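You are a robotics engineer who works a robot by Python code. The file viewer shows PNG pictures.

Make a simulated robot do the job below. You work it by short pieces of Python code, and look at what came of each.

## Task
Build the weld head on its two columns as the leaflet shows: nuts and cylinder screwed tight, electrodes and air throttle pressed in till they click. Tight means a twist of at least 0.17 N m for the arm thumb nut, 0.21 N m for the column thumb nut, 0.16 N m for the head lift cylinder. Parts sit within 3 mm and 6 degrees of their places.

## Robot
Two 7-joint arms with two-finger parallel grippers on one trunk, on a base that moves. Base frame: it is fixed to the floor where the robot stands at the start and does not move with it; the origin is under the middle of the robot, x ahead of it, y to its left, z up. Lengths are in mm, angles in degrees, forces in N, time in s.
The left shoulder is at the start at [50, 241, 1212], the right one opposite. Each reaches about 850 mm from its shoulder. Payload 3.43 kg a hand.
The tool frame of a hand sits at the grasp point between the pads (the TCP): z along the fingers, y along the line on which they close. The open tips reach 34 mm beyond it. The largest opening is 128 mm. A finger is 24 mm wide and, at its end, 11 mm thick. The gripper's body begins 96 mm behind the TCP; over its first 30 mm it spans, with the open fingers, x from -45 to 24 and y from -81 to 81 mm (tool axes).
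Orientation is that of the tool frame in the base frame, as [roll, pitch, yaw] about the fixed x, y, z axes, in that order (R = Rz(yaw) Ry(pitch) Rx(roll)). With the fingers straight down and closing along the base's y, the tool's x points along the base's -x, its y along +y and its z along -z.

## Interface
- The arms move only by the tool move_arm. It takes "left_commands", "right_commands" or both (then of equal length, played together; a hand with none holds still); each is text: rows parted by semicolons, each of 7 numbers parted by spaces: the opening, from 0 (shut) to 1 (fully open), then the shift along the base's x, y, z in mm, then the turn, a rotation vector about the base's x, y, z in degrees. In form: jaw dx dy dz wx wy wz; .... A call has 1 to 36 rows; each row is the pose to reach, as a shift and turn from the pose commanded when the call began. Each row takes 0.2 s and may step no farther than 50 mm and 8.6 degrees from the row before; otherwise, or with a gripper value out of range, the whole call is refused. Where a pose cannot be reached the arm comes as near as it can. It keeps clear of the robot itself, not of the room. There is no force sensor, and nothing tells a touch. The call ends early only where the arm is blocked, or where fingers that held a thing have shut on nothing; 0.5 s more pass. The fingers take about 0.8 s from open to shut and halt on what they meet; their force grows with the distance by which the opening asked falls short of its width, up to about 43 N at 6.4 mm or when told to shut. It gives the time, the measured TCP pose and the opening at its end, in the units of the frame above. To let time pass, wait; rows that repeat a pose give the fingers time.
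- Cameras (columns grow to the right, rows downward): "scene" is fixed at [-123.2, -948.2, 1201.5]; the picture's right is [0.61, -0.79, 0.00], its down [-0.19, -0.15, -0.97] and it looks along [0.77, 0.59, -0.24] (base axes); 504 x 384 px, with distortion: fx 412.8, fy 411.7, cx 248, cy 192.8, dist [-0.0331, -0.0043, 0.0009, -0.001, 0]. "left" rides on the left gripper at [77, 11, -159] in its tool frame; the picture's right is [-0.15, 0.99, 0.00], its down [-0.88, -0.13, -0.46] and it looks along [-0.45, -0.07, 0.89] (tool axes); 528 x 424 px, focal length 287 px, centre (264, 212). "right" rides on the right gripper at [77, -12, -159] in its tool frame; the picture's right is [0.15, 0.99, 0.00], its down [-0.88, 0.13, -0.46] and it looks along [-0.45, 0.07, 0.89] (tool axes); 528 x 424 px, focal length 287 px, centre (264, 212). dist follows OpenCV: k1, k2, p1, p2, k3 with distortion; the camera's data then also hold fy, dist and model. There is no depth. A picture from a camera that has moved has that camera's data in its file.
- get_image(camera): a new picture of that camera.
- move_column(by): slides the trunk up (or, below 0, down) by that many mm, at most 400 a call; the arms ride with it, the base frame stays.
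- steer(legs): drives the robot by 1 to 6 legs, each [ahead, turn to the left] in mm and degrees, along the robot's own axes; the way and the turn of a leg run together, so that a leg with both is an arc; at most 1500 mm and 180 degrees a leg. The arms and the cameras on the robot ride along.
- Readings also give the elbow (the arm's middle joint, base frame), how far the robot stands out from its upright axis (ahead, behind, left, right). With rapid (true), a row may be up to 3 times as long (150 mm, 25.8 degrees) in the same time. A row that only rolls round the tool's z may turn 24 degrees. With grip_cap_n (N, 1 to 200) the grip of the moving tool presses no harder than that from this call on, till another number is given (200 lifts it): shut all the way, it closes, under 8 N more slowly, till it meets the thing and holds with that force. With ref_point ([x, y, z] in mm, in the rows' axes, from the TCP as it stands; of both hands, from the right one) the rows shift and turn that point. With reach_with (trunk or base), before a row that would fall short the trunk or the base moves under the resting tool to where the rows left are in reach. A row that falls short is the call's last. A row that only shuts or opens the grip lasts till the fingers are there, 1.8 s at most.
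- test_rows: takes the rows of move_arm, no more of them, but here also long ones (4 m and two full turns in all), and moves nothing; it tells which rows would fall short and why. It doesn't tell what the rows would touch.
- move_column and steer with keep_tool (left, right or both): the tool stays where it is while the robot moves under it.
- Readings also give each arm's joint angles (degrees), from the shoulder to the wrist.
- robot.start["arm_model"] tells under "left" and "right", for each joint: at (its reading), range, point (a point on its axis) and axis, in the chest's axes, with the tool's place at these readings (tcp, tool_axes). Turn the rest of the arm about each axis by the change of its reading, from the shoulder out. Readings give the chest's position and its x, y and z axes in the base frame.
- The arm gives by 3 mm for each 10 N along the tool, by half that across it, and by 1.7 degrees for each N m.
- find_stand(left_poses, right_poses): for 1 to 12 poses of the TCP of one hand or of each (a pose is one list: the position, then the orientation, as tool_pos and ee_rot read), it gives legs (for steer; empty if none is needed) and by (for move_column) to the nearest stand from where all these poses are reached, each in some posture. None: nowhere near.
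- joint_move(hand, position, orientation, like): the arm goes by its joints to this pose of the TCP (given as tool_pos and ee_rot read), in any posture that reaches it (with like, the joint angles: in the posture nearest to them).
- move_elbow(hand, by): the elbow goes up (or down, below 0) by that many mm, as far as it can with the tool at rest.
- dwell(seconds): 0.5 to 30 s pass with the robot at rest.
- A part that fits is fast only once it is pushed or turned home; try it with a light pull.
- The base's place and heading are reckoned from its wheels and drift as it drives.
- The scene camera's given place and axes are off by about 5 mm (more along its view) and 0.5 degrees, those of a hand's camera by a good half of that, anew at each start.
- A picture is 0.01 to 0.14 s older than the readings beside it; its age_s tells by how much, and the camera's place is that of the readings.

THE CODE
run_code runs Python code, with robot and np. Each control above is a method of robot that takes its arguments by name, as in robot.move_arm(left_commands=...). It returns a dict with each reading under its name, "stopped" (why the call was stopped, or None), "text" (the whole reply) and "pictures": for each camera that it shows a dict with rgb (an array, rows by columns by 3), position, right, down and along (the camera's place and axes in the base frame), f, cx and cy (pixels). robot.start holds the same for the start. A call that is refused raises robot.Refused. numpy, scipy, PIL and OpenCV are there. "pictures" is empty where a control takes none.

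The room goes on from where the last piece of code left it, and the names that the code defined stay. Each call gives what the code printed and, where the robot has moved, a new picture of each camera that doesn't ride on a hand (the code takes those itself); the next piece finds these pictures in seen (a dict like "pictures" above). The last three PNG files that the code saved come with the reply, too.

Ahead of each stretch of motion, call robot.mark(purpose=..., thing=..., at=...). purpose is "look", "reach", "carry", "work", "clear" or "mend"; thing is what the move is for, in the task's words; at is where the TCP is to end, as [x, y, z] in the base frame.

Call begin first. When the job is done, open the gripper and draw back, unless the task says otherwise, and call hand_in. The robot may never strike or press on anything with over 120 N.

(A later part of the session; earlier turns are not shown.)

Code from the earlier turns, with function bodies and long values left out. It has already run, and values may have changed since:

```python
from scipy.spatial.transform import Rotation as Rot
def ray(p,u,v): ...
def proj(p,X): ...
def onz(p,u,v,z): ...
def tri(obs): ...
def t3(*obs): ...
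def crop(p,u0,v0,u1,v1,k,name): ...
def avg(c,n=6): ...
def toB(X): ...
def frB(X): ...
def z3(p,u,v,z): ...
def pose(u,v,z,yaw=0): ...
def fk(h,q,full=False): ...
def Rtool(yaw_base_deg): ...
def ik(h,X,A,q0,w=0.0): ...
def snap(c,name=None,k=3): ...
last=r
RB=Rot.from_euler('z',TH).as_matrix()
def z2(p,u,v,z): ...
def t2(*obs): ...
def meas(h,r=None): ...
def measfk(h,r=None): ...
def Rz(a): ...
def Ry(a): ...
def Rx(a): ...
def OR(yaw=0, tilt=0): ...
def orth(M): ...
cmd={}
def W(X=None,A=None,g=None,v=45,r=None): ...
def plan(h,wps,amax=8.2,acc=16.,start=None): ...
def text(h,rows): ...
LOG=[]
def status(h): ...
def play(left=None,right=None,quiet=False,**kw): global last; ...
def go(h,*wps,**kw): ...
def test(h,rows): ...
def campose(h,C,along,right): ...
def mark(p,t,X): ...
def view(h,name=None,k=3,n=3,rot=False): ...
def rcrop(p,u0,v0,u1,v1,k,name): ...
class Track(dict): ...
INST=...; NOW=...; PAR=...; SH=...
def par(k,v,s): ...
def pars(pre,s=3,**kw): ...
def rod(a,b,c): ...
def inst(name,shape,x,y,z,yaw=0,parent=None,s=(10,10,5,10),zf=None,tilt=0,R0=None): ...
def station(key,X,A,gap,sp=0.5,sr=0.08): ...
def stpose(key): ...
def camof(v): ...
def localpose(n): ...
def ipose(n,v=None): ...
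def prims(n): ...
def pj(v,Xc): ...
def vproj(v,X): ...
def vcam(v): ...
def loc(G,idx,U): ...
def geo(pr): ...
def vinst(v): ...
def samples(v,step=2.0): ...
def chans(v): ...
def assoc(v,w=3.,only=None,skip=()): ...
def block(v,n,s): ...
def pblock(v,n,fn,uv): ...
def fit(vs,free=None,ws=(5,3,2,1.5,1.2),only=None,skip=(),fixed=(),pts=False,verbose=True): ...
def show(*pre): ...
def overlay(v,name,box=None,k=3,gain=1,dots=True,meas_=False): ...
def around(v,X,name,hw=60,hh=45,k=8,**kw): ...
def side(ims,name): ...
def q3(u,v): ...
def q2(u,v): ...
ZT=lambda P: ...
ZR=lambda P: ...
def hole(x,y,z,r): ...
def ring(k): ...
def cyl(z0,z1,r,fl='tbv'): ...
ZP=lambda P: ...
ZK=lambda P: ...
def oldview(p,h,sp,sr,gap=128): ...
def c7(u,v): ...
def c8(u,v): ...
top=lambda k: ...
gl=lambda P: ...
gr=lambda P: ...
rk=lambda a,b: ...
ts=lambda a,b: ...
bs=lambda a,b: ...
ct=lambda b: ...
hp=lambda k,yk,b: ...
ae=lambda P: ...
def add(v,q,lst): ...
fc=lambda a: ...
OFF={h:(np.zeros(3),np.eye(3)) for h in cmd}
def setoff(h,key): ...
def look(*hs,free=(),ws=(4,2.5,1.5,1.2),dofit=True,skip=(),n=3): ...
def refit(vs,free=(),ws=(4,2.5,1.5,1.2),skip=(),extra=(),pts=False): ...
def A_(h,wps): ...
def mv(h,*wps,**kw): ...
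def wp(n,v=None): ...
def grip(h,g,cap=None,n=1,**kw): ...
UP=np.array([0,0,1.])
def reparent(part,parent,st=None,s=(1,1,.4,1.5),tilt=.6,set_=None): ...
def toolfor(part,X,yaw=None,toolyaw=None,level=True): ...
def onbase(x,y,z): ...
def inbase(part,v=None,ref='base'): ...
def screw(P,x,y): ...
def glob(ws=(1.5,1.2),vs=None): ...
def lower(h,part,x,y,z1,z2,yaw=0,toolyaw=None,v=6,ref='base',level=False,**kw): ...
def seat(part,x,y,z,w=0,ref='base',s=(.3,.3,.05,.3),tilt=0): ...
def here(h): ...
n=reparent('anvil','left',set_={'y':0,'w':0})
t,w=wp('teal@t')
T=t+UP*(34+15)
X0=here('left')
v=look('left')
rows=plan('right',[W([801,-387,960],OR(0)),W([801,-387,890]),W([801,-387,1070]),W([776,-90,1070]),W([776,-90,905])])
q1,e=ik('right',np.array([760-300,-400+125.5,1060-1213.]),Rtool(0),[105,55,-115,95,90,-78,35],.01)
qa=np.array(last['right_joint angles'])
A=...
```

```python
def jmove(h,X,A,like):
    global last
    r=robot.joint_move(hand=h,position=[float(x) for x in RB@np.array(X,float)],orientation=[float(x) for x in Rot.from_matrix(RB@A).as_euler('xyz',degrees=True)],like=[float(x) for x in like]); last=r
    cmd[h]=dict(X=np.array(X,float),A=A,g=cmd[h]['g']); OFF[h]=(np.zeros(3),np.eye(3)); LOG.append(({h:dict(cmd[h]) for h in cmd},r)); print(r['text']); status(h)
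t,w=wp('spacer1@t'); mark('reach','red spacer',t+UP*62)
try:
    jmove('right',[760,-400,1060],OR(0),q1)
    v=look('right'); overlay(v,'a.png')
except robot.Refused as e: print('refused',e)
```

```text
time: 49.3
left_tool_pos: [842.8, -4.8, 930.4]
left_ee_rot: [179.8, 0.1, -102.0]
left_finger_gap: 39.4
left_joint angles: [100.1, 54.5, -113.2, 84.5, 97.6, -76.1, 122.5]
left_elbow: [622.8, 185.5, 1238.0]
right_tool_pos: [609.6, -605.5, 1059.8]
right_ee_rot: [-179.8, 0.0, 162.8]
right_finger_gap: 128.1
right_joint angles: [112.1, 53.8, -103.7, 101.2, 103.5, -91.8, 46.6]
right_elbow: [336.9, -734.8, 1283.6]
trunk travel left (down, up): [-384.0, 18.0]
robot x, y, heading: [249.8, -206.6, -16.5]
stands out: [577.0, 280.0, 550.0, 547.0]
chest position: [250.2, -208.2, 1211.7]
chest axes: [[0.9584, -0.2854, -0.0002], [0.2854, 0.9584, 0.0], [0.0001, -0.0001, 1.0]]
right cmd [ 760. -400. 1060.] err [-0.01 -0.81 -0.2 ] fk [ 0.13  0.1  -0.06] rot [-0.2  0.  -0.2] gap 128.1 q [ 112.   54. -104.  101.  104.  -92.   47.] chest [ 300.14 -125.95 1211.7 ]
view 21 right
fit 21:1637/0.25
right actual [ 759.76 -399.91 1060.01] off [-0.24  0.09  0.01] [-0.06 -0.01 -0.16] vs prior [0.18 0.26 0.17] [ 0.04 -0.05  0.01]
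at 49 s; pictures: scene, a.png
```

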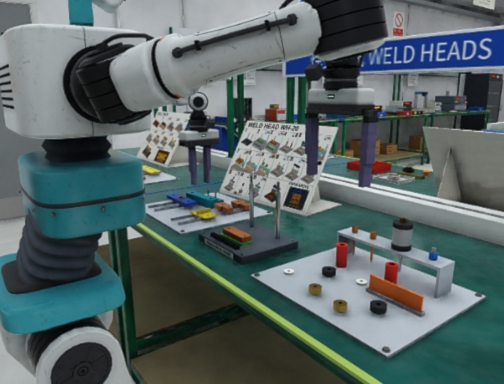

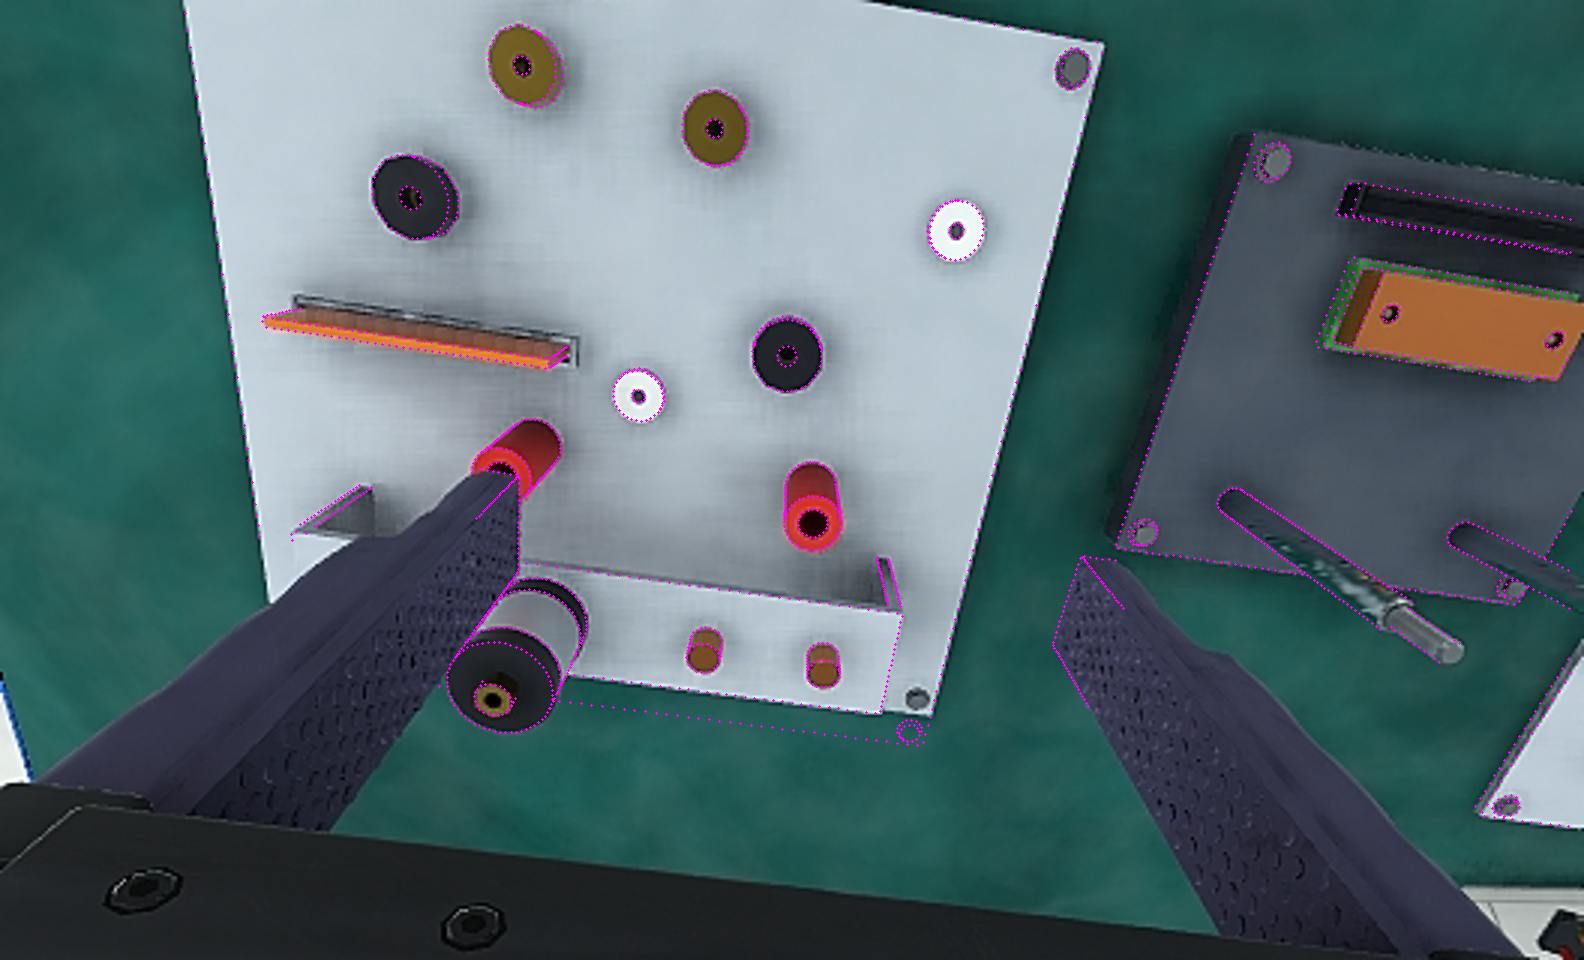

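```python
SH['rtray']=lambda P:[('b',0,0,-P['tray.t'],0,P['tray.hx']-10,P['tray.hy'],'tb')]+[q for a in(-1,1) for b in(-1,1) for q in screw(P,a*(P['tray.sx']-10),b*P['tray.sy'])]
INST['rtray']['shape']='rtray'; par('rtray.x',PAR['rtray.x']-10,10)
glob((2,1.5,1.2)); show(*[k+'.' for k in 'SWNKRECHD'],'peg')
t,w=wp('spacer1@t'); T=t+UP*(34+27)
mark('reach','red spacer',T)
mv('right',W(T+UP*50,OR(0),g=38,r=22),W(T,v=16))
v=look('right',free=['spacer1@t.']); overlay(v,'a.png',k=2); print(T)
```

```text
fit 2:1364/0.18 3:1012/0.15 4:813/0.16 5:595/0.19 6:396/0.21 7:1347/0.17 8:599/0.15 9:1380/0.16 10:657/0.14 11:1531/0.16 12:1061/0.15 13:869/0.15 14:1027/0.15 15:931/0.15 16:834/0.17 17:890/0.14 18:1162/0.16 19:1027/0.16 20:745/0.18 21:1603/0.19
4 s
heleft. x=2.91(0.16) y=-2.34(0.09) z=-1.16(0.31) rx=-0.23(0.03) ry=-0.16(0.02) rz=-0.35(0.02)
heright. x=-1.34(0.18) y=-0.66(0.16) z=4.55(0.34) rx=0.09(0.04) ry=-0.09(0.04) rz=-0.11(0.02)
f left=-0.14(0.70) right=0.85(0.87) scene=-0.02(1.24) ing.dy=0.79(0.07) ing.hx=11.76(0.03) ing.t=9.00(1.00) ing.z=33.14(0.32)
zt =826.16(0.32)
base. x=721.23(0.18) y=-144.78(0.15) z=840.61(0.33) w=0.03(0.03)
left actual [806.45 241.82 930.01] off [-0.09 -0.33  0.01] [-0.16  0.37 -0.02] vs prior [-0.29  0.13  0.37] [0.04 0.08 0.04]
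right actual [ 759.64 -400.01 1059.82] off [-0.36 -0.01 -0.18] [-0.07  0.01 -0.18] vs prior [ 0.06  0.16 -0.03] [ 0.03 -0.03 -0.01]
S. R=11.72(0.04) t=50.01(0.04) r=6.04(0.07)
W. R=10.89(0.04) t=5.18(0.09) r=2.97(0.05)
N. R=12.08(0.05) t=11.05(0.17) r=3.00(0.07)
K. R=14.49(0.05) t=10.96(0.12) r=4.00(0.07)
R. hx=24.96(0.07) hy=124.66(0.09) h=62.39(0.13) t=6.00(3.00) lt=5.64(0.13)
E. R=6.78(0.07) t=14.84(0.25) r=2.55(0.10) l=55.00(3.00)
C. R=18.80(0.08) Rm=18.90(0.10) t=57.27(0.27) c=11.96(0.19) pr=6.37(0.14) ph=7.98(0.29) r=3.65(0.19) l=55.00(3.00) nr=8.00(-1.00) nl=10.00(3.00)
H. R=7.52(0.16) t=13.78(0.31) kr=5.24(0.24) kh=8.92(0.38) r=3.00(-1.00) l=10.00(-1.00)
D. hx=1.82(0.09) hy=54.90(0.13) t=35.85(0.58)
peg =5.13(0.11)
right cmd [ 802.17 -387.05  887.34] err [-0.39  0.06 -0.84] fk [ 0.64 -0.31 -0.35] rot [-0.27 -0.09 -0.08] gap 37.3 q [  93.   45. -110.   90.   92.  -72.   44.] chest [ 299.95 -126.01 1211.9 ]
view 22 right
fit 22:994/0.42
right actual [ 802.06 -386.84  886.33] off [-0.11  0.2  -1.01] [-0.23 -0.05 -0.22] vs prior [-0.04  0.49 -0.49] [ 0.02  0.04 -0.05]
spacer1@t. x=801.56(0.10) y=-387.00(0.07)
[ 801.8  -387.06  887.16]
at 52 s; pictures: scene, a.png
```

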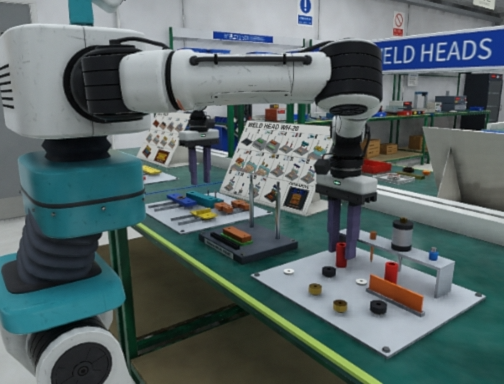

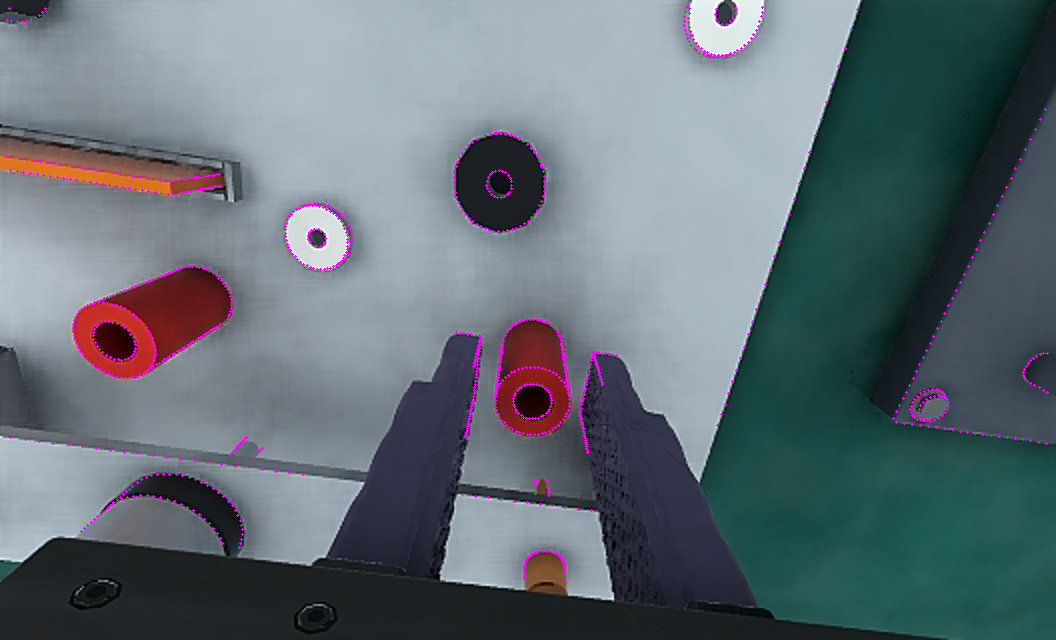

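```python
grip('right',0,cap=25)
n=reparent('spacer1','right',set_={'y':0}); X0=here('right')
T,A=toolfor('spacer1',onbase(55,55,152),toolyaw=0,level=False)
mark('carry','red spacer',T-UP*152)
OFF['right']=(np.array([-.2,0,-.2]),rod(-.1,0,-.2))
mv('right',W(X0+[-4,0,90],v=30,r=40),W([785,-290,T[2]+22],r=50),W(T+UP*22,A,r=10),W(T,v=12))
v=look('right',free=[n+'.']); inbase('spacer1'); glob(); show(n+'.'); inbase('spacer1'); overlay(v,'a.png',(100,70,440,290),k=4,gain=1.3)
```

```text
right cmd [ 802.17 -387.05  887.34] err [-0.26 -0.01 -0.74] fk [ 0.64 -0.31 -0.35] rot [-0.27 -0.09 -0.08] gap 21.5 q [  93.   45. -110.   90.   92.  -72.   44.] chest [ 299.95 -126.01 1211.9 ]
spacer1@8 [ -0.56   0.01 -60.17] 0.04
right cmd [ 776.97  -89.75 1052.98] err [ 0.73 -0.62 -0.98] fk [ 0.58  0.5  -2.33] rot [-0.3 -0.1 -0.1] gap 21.5 q [107.   3. -99.  73. 108. -87.  69.] chest [ 299.9 -125.5 1210.7]
view 23 right
fit 23:1814/0.22
right actual [ 776.98  -89.65 1052.19] off [ 0.01  0.1  -0.79] [-0.23 -0.12 -0.24] vs prior [-0.06  0.02  1.04] [ 0.01 -0.03 -0.04]
spacer1@8. x=-0.84(0.18) y=0.22(0.13) z=-59.91(0.38) rx=0.14(0.21) ry=0.42(0.24)
spacer1 in base [ 55.06  55.18 151.67] yaw -0.03 lean [ 0.3  -0.01]
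fit 2:1364/0.18 3:1009/0.15 4:816/0.16 5:594/0.19 6:396/0.22 7:1345/0.18 8:593/0.16 9:1384/0.17 10:655/0.16 11:1529/0.16 12:1065/0.16 13:864/0.15 14:1029/0.15 15:929/0.15 16:834/0.18 17:888/0.14 18:1154/0.16 19:1021/0.16 20:744/0.18 21:1600/0.18 22:1001/0.26 23:1793/0.20
3 s
heleft. x=2.69(0.14) y=-2.38(0.09) z=-0.95(0.30) rx=-0.22(0.03) ry=-0.15(0.02) rz=-0.36(0.02)
heright. x=-1.49(0.14) y=-0.73(0.12) z=4.73(0.32) rx=0.09(0.03) ry=-0.08(0.03) rz=-0.10(0.02)
f left=-0.21(0.68) right=0.76(0.73) scene=0.03(1.24) ing.dy=0.65(0.05) ing.hx=11.73(0.02) ing.t=9.00(1.00) ing.z=32.96(0.29)
zt =825.90(0.31)
base. x=721.41(0.16) y=-144.84(0.14) z=840.35(0.31) w=0.04(0.02)
left actual [806.55 241.69 929.94] off [ 0.   -0.46 -0.05] [-0.16  0.37 -0.02] vs prior [-0.19 -0.    0.31] [0.05 0.08 0.05]
right actual [ 776.99  -89.64 1052.11] off [ 0.02  0.11 -0.87] [-0.25 -0.12 -0.23] vs prior [-0.06  0.04  0.97] [-0.01 -0.03 -0.04]
spacer1@8. x=-0.62(0.20) y=0.12(0.13) z=-60.00(0.37) rx=0.17(0.19) ry=0.29(0.22)
spacer1 in base [ 55.12  55.13 151.76] yaw -0.03 lean [ 0.17 -0.02]
at 56 s; pictures: scene, a.png
```

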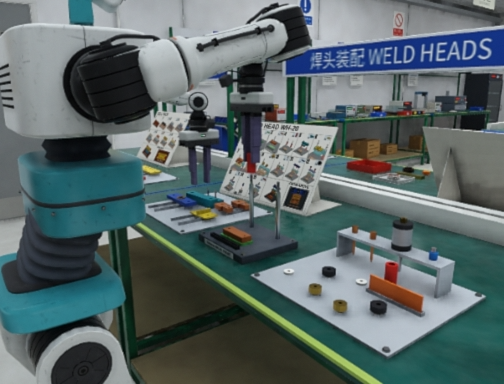

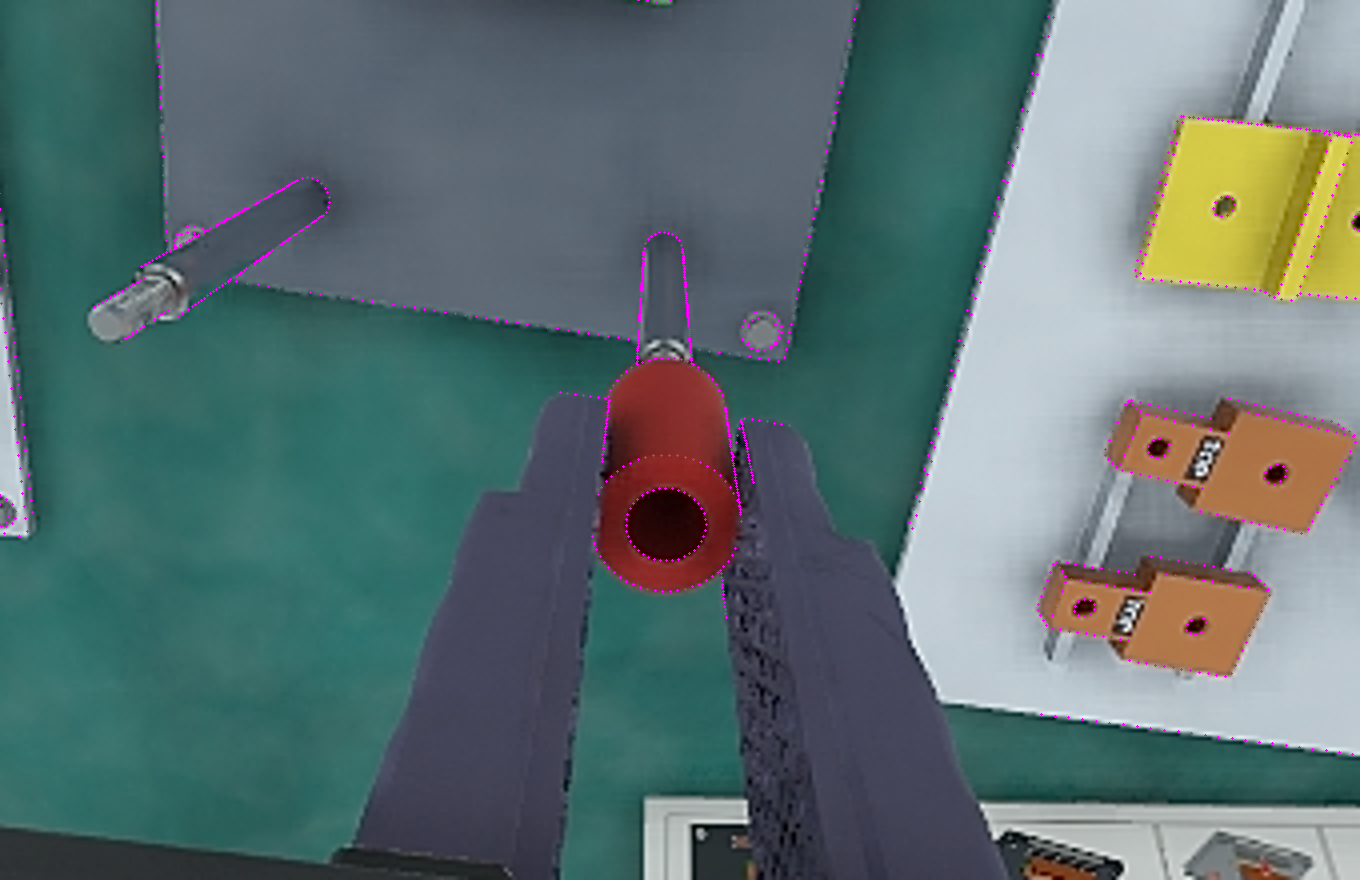

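```python
T,A=toolfor('spacer1',onbase(55,55,125),toolyaw=0,level=False)
mv('right',W(T,A,v=12),W(T-UP*12,v=5))
v=look('right',free=[reparent('spacer1','right',s=(.5,.5,3,.5))+'.']); p=inbase('spacer1')
if abs(p[2]-113)<1.5:
    T,A=toolfor('spacer1',onbase(55,55,.3),toolyaw=0,level=False)
    mv('right',W(T+UP*10,A,v=16),W(T,v=5))
    v=look('right',free=[reparent('spacer1','right',s=(.5,.5,3,.5))+'.']); p=inbase('spacer1')
overlay(v,'a.png',k=2,gain=1.3)
```

```text
right cmd [ 776.97  -90.04 1014.22] err [-0.1  -0.69  0.38] fk [ 0.44  0.83 -1.76] rot [-0.05  0.38  0.27] gap 21.5 q [ 103.    4. -101.   74.  105.  -84.   69.] chest [ 299.9 -125.5 1210.7]
spacer1@9 [ -0.62   0.12 -60.  ] 0.04
view 24 right
fit 24:1699/0.19
right actual [ 776.95  -89.67 1014.27] off [-0.03  0.37  0.05] [-0.09  0.27  0.2 ] vs prior [ 0.11 -0.04  1.19] [-0.06  0.01 -0.03]
spacer1@9. x=-0.62(0.26) y=0.04(0.14) z=-59.37(0.82) rx=0.16(0.19) ry=-0.02(0.26)
spacer1 in base [ 54.55  55.35 114.55] yaw 0.43 lean [ 0.37 -0.32]
at 58 s; pictures: scene, a.png
```

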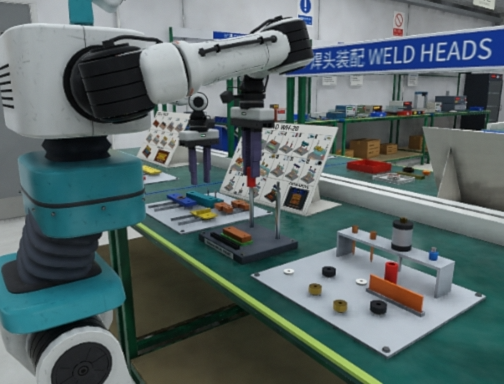

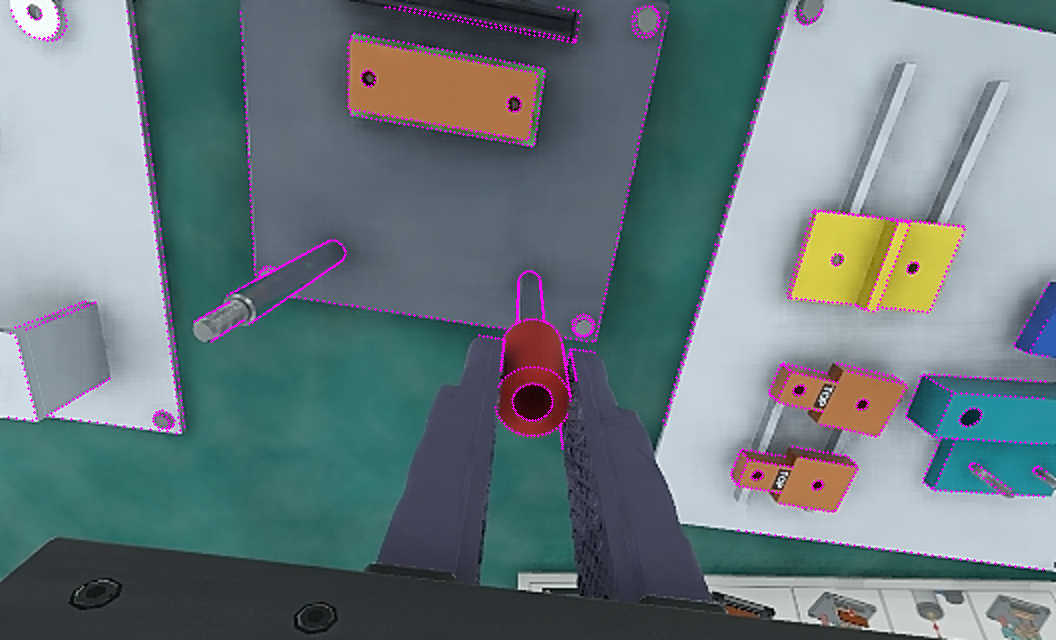

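```python
NOW['spacer1']=n; v['inst']=list(NOW.values())
T,A=toolfor('spacer1',onbase(55,55,.3),toolyaw=0,level=False)
mv('right',W(T+UP*100,A,v=10),W(T+UP*10,A,v=16),W(T,v=5))
v=look('right',free=[reparent('spacer1','right',s=(.5,.5,3,.5))+'.']); p=inbase('spacer1')
overlay(v,'a.png',k=2,gain=1.3)
```

```text
right cmd [777.02 -90.29 900.59] err [ 0.54 -0.96  0.21] fk [-0.7   1.63  0.24] rot [0.11 0.07 0.2 ] gap 21.5 q [  93.    2. -109.   74.   98.  -72.   71.] chest [ 299.73 -124.61 1212.8 ]
spacer1@10 [ -0.62   0.12 -60.  ] 0.04
view 25 right
fit 25:1254/0.22
right actual [776.65 -90.35 901.6 ] off [-0.37 -0.06  1.01] [0.14 0.01 0.13] vs prior [ 0.42 -0.58  0.56] [ 0.01 -0.01 -0.06]
spacer1@10. x=-0.66(0.31) y=0.14(0.15) z=-59.40(1.01) rx=0.11(0.22) ry=0.08(0.30)
spacer1 in base [54.88 54.83  1.85] yaw -0.06 lean [-0.17 -0.34]
at 60 s; pictures: scene, a.png
```

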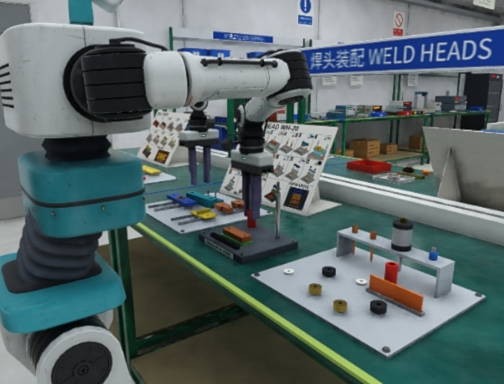

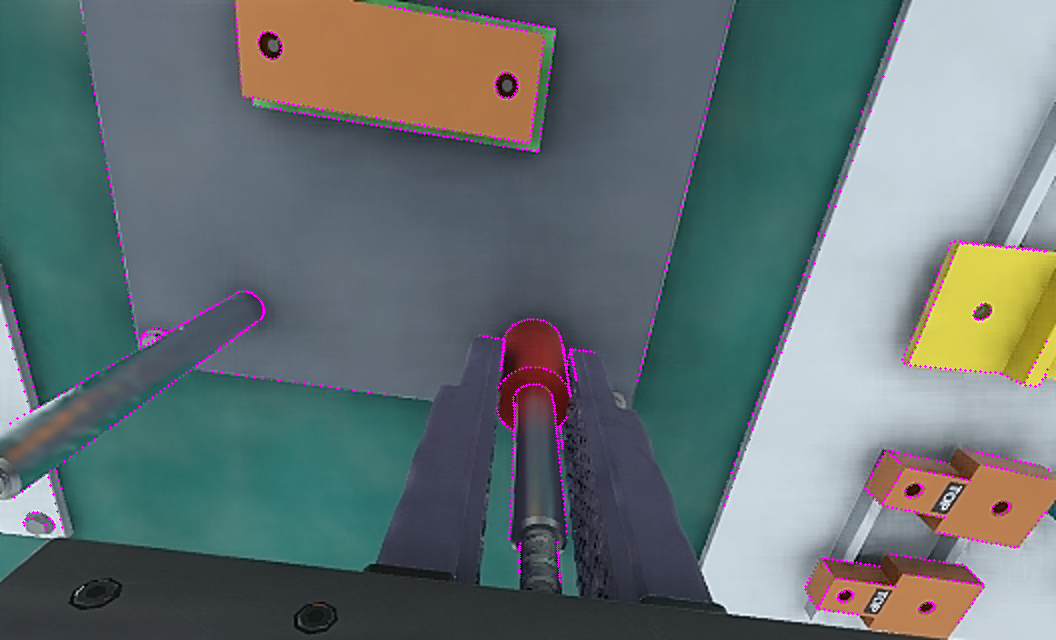

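```python
mark('clear','red spacer',here('right')+[-40,0,130])
grip('right',38); seat('spacer1',55,55,0)
X0=here('right'); t,w=wp('spacer2@t'); T=t+UP*(34+27)
OFF['right']=(np.array([-.1,.1,-.5]),rod(-.15,0,-.15))
mark('reach','red spacer',T)
mv('right',W(X0+[-25,0,150],v=30,r=35),W([785,-300,1050],r=60),W(T+[-3,0,90],OR(0),r=40),W(T+UP*30,v=25,r=10),W(T,v=16))
v=look('right',free=['spacer2@t.']); print(T)
assert np.linalg.norm(here('right')-T)<2.5
grip('right',0,cap=25)
n=reparent('spacer2','right',set_={'y':0}); X0=here('right')
T,A=toolfor('spacer2',onbase(55,-55,152),toolyaw=0,level=False)
mark('carry','red spacer',T-UP*152)
OFF['right']=(np.array([-.1,0.1,-.4]),rod(-.15,0,-.1))
mv('right',W(X0+[-6,0,100],v=30,r=40),W([782,-370,T[2]+22],r=50),W(T+UP*22,A,r=10),W(T,v=12))
v=look('right',free=[n+'.']); inbase('spacer2'); overlay(v,'a.png',(100,70,440,290),k=3,gain=1.3)
```

```text
right cmd [777.02 -90.29 900.59] err [ 0.47 -1.08  0.11] fk [-0.73  1.62  0.19] rot [ 0.21 -0.03  0.1 ] gap 37.8 q [  93.    2. -109.   74.   98.  -72.   71.] chest [ 299.73 -124.61 1212.8 ]
right cmd [ 800.91 -514.41  887.4 ] err [-0.29  0.22  0.1 ] fk [-0.12  0.75  0.19] rot [ 0.05  0.1  -0.15] gap 37.8 q [  93.   58. -110.   84.   94.  -72.   25.] chest [ 299.16 -125.83 1212.2 ]
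view 26 right
fit 26:983/0.30
right actual [ 799.79 -514.03  887.23] off [-1.12  0.37 -0.17] [-0.08  0.08 -0.14] vs prior [-0.43 -0.2  -0.24] [-0.06  0.02 -0.03]
spacer2@t. x=800.75(0.08) y=-514.30(0.07)
[ 800.81 -514.31  886.9 ]
right cmd [ 800.91 -514.41  887.4 ] err [-0.27  0.12 -0.1 ] fk [-0.61  0.42 -0.33] rot [ 0.05  0.1  -0.15] gap 21.6 q [  93.   58. -110.   84.   94.  -72.   25.] chest [ 299.16 -125.83 1212.2 ]
spacer2@12 [  1.04  -0.35 -61.33] -0.01
right cmd [ 775.5  -199.9  1054.08] err [ 0.71  0.85 -0.98] fk [-0.54  0.88 -0.05] rot [ 0.05  0.1  -0.1 ] gap 21.6 q [ 108.   22. -101.   89.  107.  -87.   65.] chest [ 299.26 -125.8  1212.4 ]
view 27 right
fit 27:1755/0.21
right actual [ 775.18 -199.12 1053.61] off [-0.32  0.78 -0.47] [-0.12  0.12 -0.1 ] vs prior [ 0.25 -0.14 -0.03] [-0.07  0.06 -0.01]
spacer2@12. x=0.66(0.18) y=-0.02(0.13) z=-61.11(0.37) rx=-0.06(0.19) ry=0.28(0.22)
spacer2 in base [ 54.28 -54.3  152.14] yaw -0.06 lean [0.39 0.02]
at 70 s; pictures: scene, a.png
```

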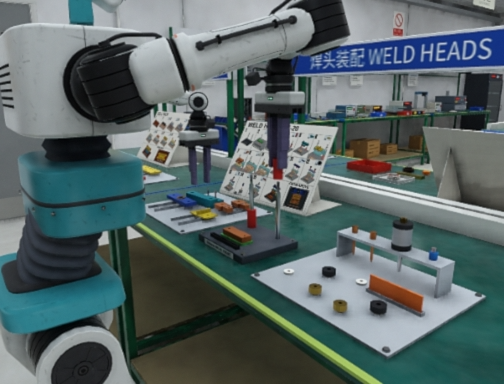

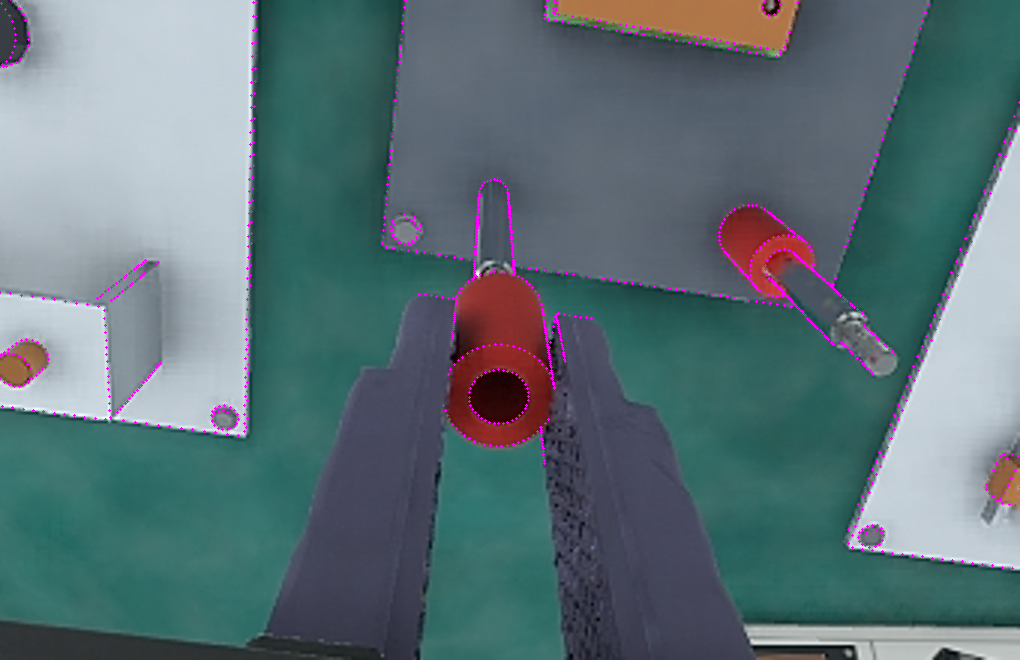

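```python
T,A=toolfor('spacer2',onbase(55,-55,125),toolyaw=0,level=False)
mv('right',W(T+UP*22,A,v=6,r=2),W(T,A,v=12),W(T-UP*12,v=5))
v=look('right'); p=inbase('spacer2')
if abs(p[2]-113)<2:
    T,A=toolfor('spacer2',onbase(55,-55,0),toolyaw=0,level=False)
    mv('right',W(T+UP*100,A,v=10),W(T+UP*10,A,v=16),W(T,v=5))
    v=look('right'); p=inbase('spacer2')
overlay(v,'a.png',k=2,gain=1.3)
```

```text
right cmd [ 776.1  -200.57 1014.93] err [-0.33  0.23 -0.73] fk [-0.96  0.74 -0.66] rot [ 0.08  0.22 -0.1 ] gap 21.6 q [ 106.   22. -104.   91.  105.  -82.   66.] chest [ 299.16 -125.83 1212.2 ]
view 28 right
fit 28:1656/0.20
right actual [ 775.48 -199.92 1014.9 ] off [-0.62  0.65 -0.03] [-0.09  0.17 -0.08] vs prior [ 0.58 -0.02  0.56] [-0.09  0.01  0.03]
spacer2 in base [ 54.64 -55.11 113.43] yaw -0.03 lean [0.34 0.03]
right cmd [ 776.4  -200.43  901.5 ] err [0.23 0.04 0.9 ] fk [-0.77  0.34  0.06] rot [ 0.11  0.37 -0.08] gap 21.6 q [  95.   21. -110.   89.   95.  -72.   67.] chest [ 299.04 -125.77 1212.1 ]
view 29 right
fit 29:1289/0.27
right actual [ 776.23 -199.99  901.86] off [-0.17  0.44  0.36] [-0.02  0.33 -0.06] vs prior [0.65 0.37 0.03] [-0.05 -0.02  0.05]
spacer2 in base [ 55.28 -55.13   0.4 ] yaw -0.03 lean [ 0.43 -0.02]
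at 74 s; pictures: scene, a.png
```

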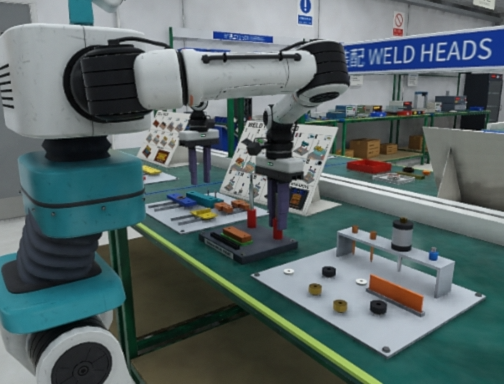

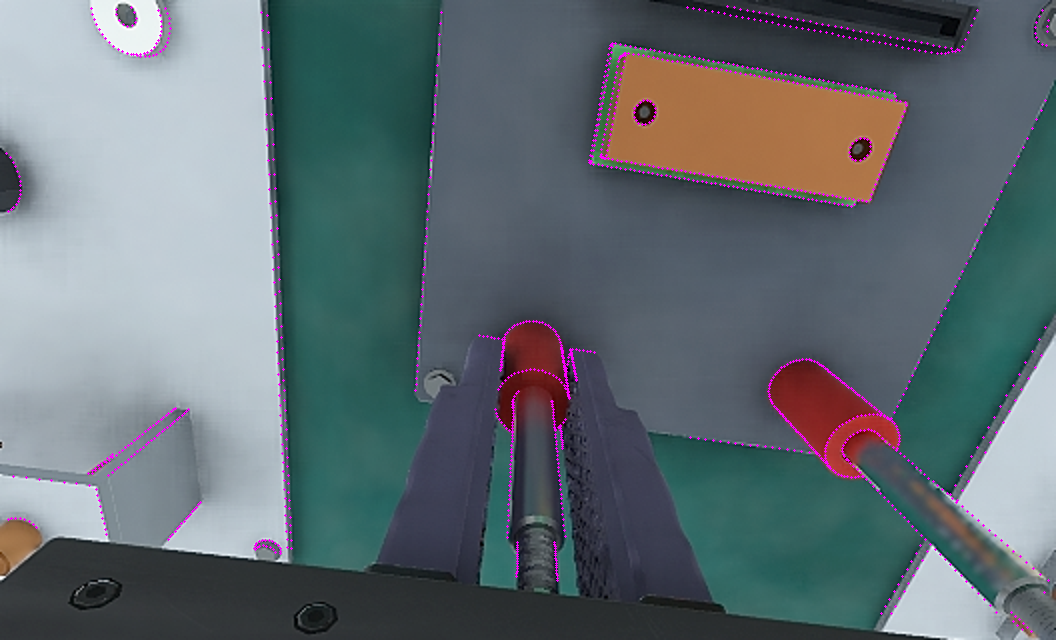

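```python
PARK=np.array([715,-375,1065.])
mark('clear','red spacer',PARK)
grip('right',36); seat('spacer2',55,-55,0)
X0=here('right')
mv('right',W(X0+[-52,0,75],v=30,r=30),W(PARK,OR(0)))
t,w=wp('teal@t'); T=t+UP*(34+15)
mark('reach','teal head slide',T)
mv('left',W(T+UP*25,OR(w+270),v=20,r=8),W(T,v=12))
v=look('left',free=['teal@t.']); overlay(v,'a.png',k=2); print(T,w)
```

```text
right cmd [ 776.4  -200.43  901.5 ] err [0.07 0.2  0.9 ] fk [-0.68  0.43  0.06] rot [-0.49 -0.13  0.02] gap 35.7 q [  95.   21. -110.   90.   95.  -72.   68.] chest [ 299.16 -125.83 1212.  ]
right cmd [ 715.17 -375.44 1064.64] err [-0.64 -0.47 -0.34] fk [-1.04 -0.01 -0.35] rot [-0.12 -0.07 -0.07] gap 35.7 q [ 116.   56. -105.  112.  106.  -90.   55.] chest [ 299.23 -125.71 1211.9 ]
left cmd [806.87 242.13 874.95] err [ 0.12 -0.42  0.05] fk [-0.3   1.45  0.86] rot [-0.03 -0.02  0.01] gap 39.4 q [  95.   53. -116.   83.   96.  -68.  123.] chest [ 300.1  -125.13 1212.6 ]
view 30 left
fit 30:861/0.22
left actual [807.06 241.81 874.65] off [ 0.18 -0.32 -0.3 ] [ 0.07  0.08 -0.09] vs prior [ 0.17 -0.94 -0.34] [ 0.02  0.05 -0.05]
teal@t. x=806.98(0.06) y=241.69(0.05) w=185.16(0.06)
[806.88 241.67 874.9 ] -174.8309883192447
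at 79 s; pictures: scene, a.png
```

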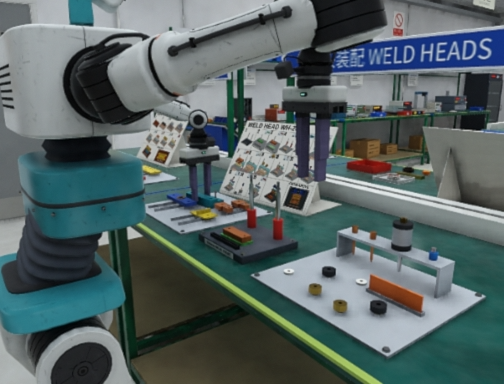

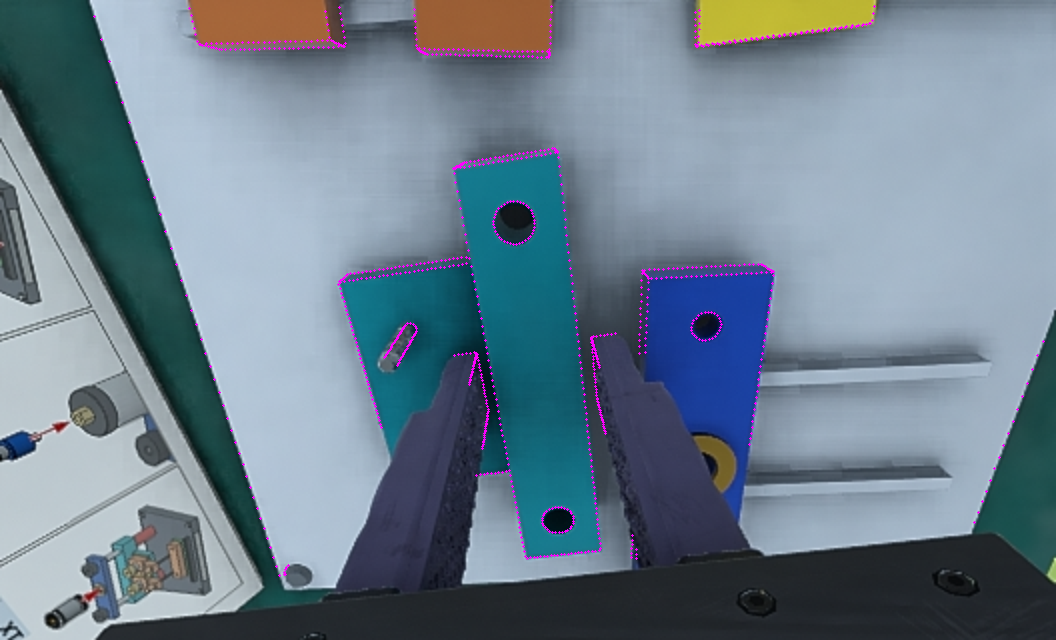

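```python
grip('left',0,cap=42)
n=reparent('teal','left',set_={'y':0,'w':90},tilt=1.5); X0=here('left')
T,A=toolfor('teal',onbase(55,0,152),PAR['base.w'])
mark('carry','teal head slide',T-UP*102)
rows=plan('left',A_('left',[W(X0+UP*60,v=25,r=25),W([795,160,1030],OR(33),r=50),W([782,10,T[2]+22],OR(-35),r=60),W(T+UP*22,A,r=10),W(T,v=12)])); test('left',rows)
play(left=rows)
vs=look('left','right','scene',free=[n+'.']); inbase('teal'); overlay(vs[0],'a.png',gain=1.2); side([around(vs[1],onbase(40,0,140),None,70,60,5),around(vs[2],onbase(40,0,140),None,45,35,8)],'b.png')
```

```text
left cmd [806.87 242.13 874.95] err [-0.   -0.36  0.25] fk [0.32 0.68 1.59] rot [-0.03 -0.02  0.01] gap 29.7 q [  95.   53. -116.   83.   96.  -68.  123.] chest [ 300.1  -125.13 1212.6 ]
teal@14 [ -0.28   0.35 -48.75] 90.06
left 29 left hand would fall short: row 26, 27, 28, 29 (row 26: joint 3, 5, 7 at its end (1 is at the shoulder); short by 7.0 mm and 141.0 degrees; another posture of the arm reaches the last pose; with reach_with the robot looks for a place from which the rows are in reach)
left cmd [ 776.22 -144.77 1041.4 ] err [ 1.27 -2.03 -0.1 ] fk [0.42 0.36 0.98] rot [-0.33  0.18  0.17] gap 29.7 q [102.   6. -95.  76. 103. -89. -20.] chest [ 300.41 -125.14 1212.8 ]
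view 31 left
view 32 right
fit 31:673/0.22 32:1679/0.22 33:794/0.15
left actual [ 776.5  -145.17 1041.21] off [ 0.27 -0.4  -0.19] [-0.33  0.13  0.19] vs prior [-0.3   0.14 -0.21] [-0.03 -0.03 -0.  ]
right actual [ 714.92 -375.35 1064.12] off [-0.25  0.1  -0.52] [-0.17  0.04  0.  ] vs prior [-0.16  0.25 -0.54] [-0.02  0.01  0.  ]
teal@14. x=-0.27(0.05) y=0.07(0.06) z=-48.86(0.14) w=90.07(0.04) rx=0.23(0.12) ry=0.08(0.11)
teal in base [ 55.11  -0.44 151.99] yaw 0.35 lean [-0.18  0.32]
at 86 s; pictures: scene, a.png, b.png
```

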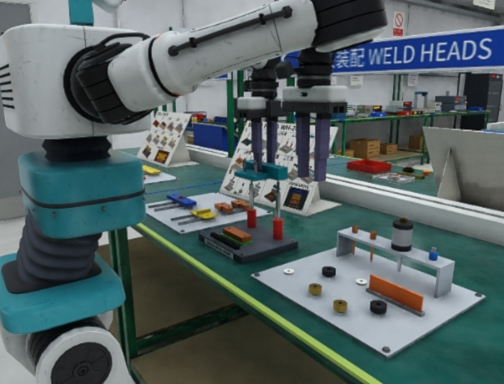

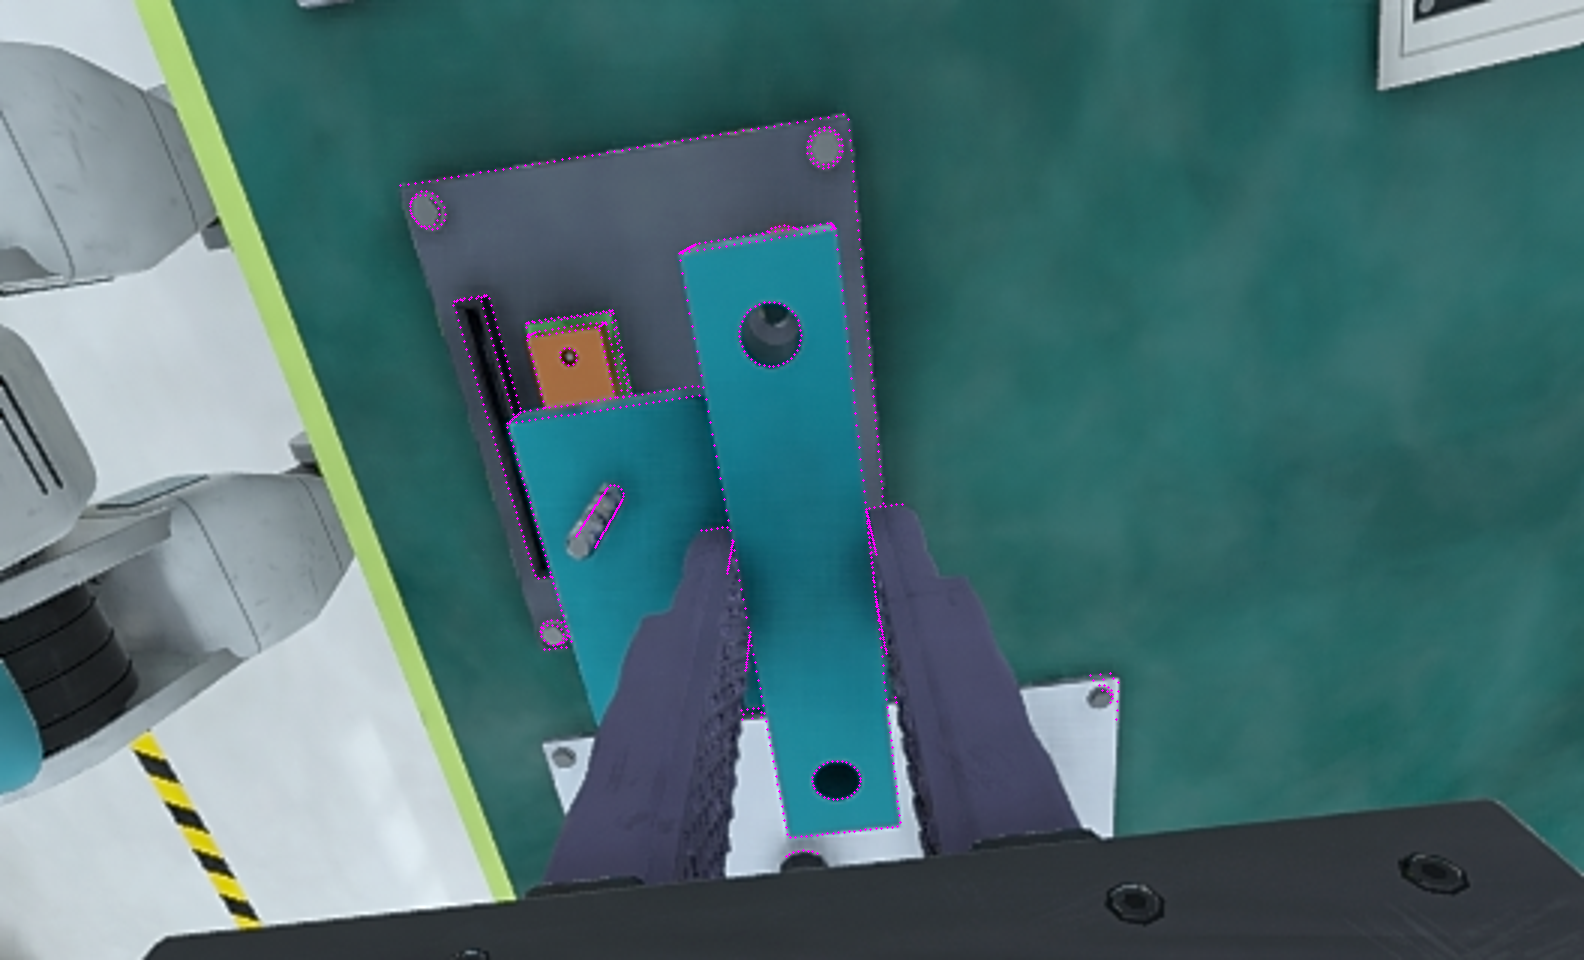

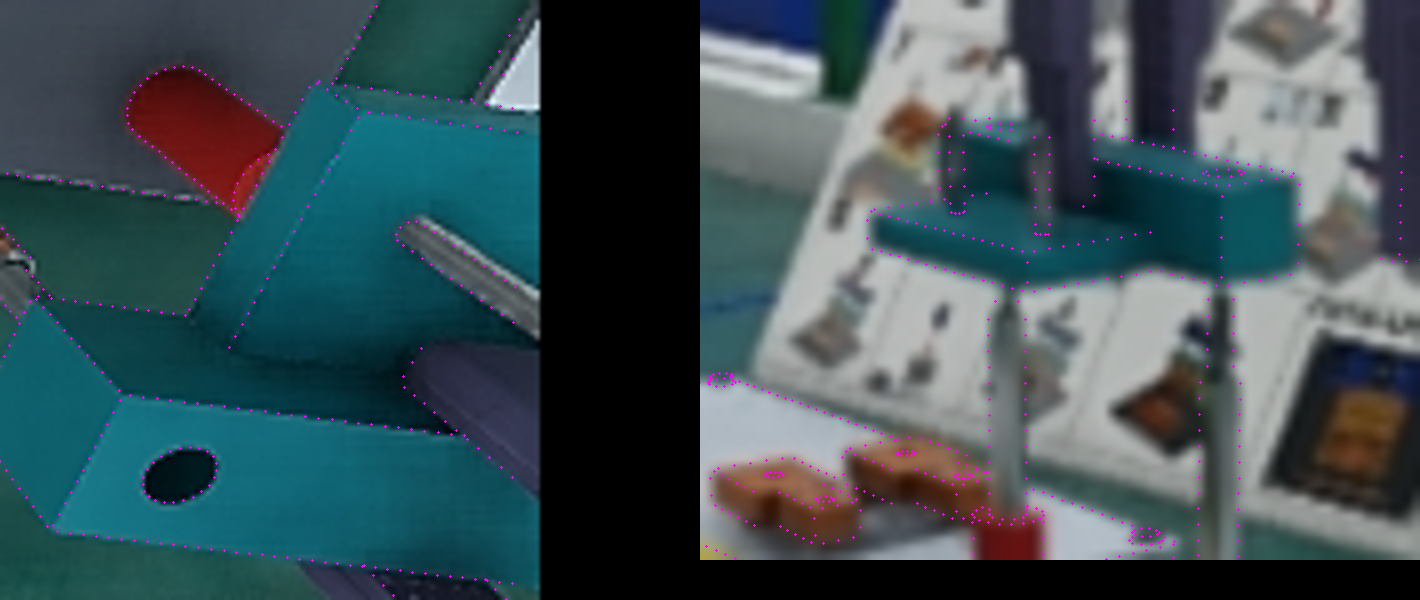

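```python
def text(h,rows):
    c=cmd[h]; out=[]; prev=np.zeros(3)
    for X,A,g in rows:
        d=RB@(X-c['X']); w=RB@Rot.from_matrix(A@c['A'].T).as_rotvec(degrees=True); a=np.linalg.norm(w)
        if np.linalg.norm(prev)>90:
            ax=w/a if a>1e-3 else prev/np.linalg.norm(prev)
            w=min([ax*(a+360*k) for k in(-2,-1,0,1)],key=lambda x:np.linalg.norm(x-prev))
        prev=w
        out.append('%.4f %.3f %.3f %.3f %.4f %.4f %.4f'%(min(1,max(0,g/128)),*d,*w))
    return '; '.join(out)
T,A=toolfor('teal',onbase(55,0,125),PAR['base.w'])
mv('left',W(T+UP*22,A,v=6,r=2),W(T,A,v=12),W(T-UP*11,v=4))
vs=look('left','right',free=[reparent('teal','left',s=(.3,.3,.5,.3))+'.']); p=inbase('teal')
if abs(p[2]-114)<2:
    T,A=toolfor('teal',onbase(55,0,50),PAR['base.w'])
    mv('left',W(T+UP*56,A,v=6),W(T+UP*8,A,v=10),W(T,v=4))
    vs=look('left','right',free=[reparent('teal','left',s=(.3,.3,.5,.3))+'.']); p=inbase('teal')
side([overlay(vs[0],None,(120,20,380,320),2),overlay(vs[1],None,(330,90,528,320),3)],'a.png')
```

```text
left cmd [ 776.26 -144.6  1003.4 ] err [-0.11  0.12 -0.5 ] fk [ 0.27 -0.24  0.59] rot [ 0.05 -0.    0.12] gap 29.7 q [ 98.   6. -97.  77. 100. -87. -20.] chest [ 300.32 -125.16 1212.8 ]
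teal@15 [ -0.27   0.07 -48.86] 90.07
view 34 left
view 35 right
fit 34:765/0.20 35:1630/0.23
left actual [ 776.59 -145.17 1003.13] off [ 0.33 -0.57 -0.27] [0.03 0.09 0.09] vs prior [ 0.06 -0.06  0.19] [-0.01  0.05 -0.02]
right actual [ 714.95 -375.46 1064.04] off [-0.22 -0.01 -0.6 ] [-0.17  0.05 -0.02] vs prior [-0.09  0.17 -0.62] [-0.01  0.03 -0.01]
teal@15. x=-0.23(0.05) y=0.07(0.06) z=-48.97(0.13) w=90.09(0.04) rx=0.27(0.13) ry=-0.04(0.10)
teal in base [ 55.09   0.11 113.81] yaw -0.08 lean [-0.08 -0.24]
left cmd [ 776.24 -144.51  939.6 ] err [ 0.06 -0.46  1.3 ] fk [-0.52  0.25  0.05] rot [ 0.08  0.12 -0.06] gap 29.7 q [  93.    5. -101.   76.   96.  -81.  -20.] chest [ 299.43 -125.33 1212.7 ]
teal@16 [ -0.23   0.07 -48.97] 90.09
view 36 left
view 37 right
fit 36:963/0.24 37:1616/0.22
left actual [ 776.68 -144.78  940.09] off [ 0.44 -0.27  0.49] [-0.07  0.14  0.05] vs prior [ 0.72 -0.21  0.92] [-0.07 -0.05  0.03]
right actual [ 714.61 -375.38 1064.14] off [-0.56  0.07 -0.5 ] [-0.17 -0.   -0.02] vs prior [0.2  0.16 0.01] [-0.02 -0.02 -0.05]
teal@16. x=-0.30(0.06) y=0.10(0.07) z=-48.96(0.14) w=90.08(0.05) rx=0.37(0.14) ry=-0.03(0.11)
teal in base [55.1   0.28 50.78] yaw -0.05 lean [-0.06  0.09]
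at 89 s; pictures: scene, a.png
```

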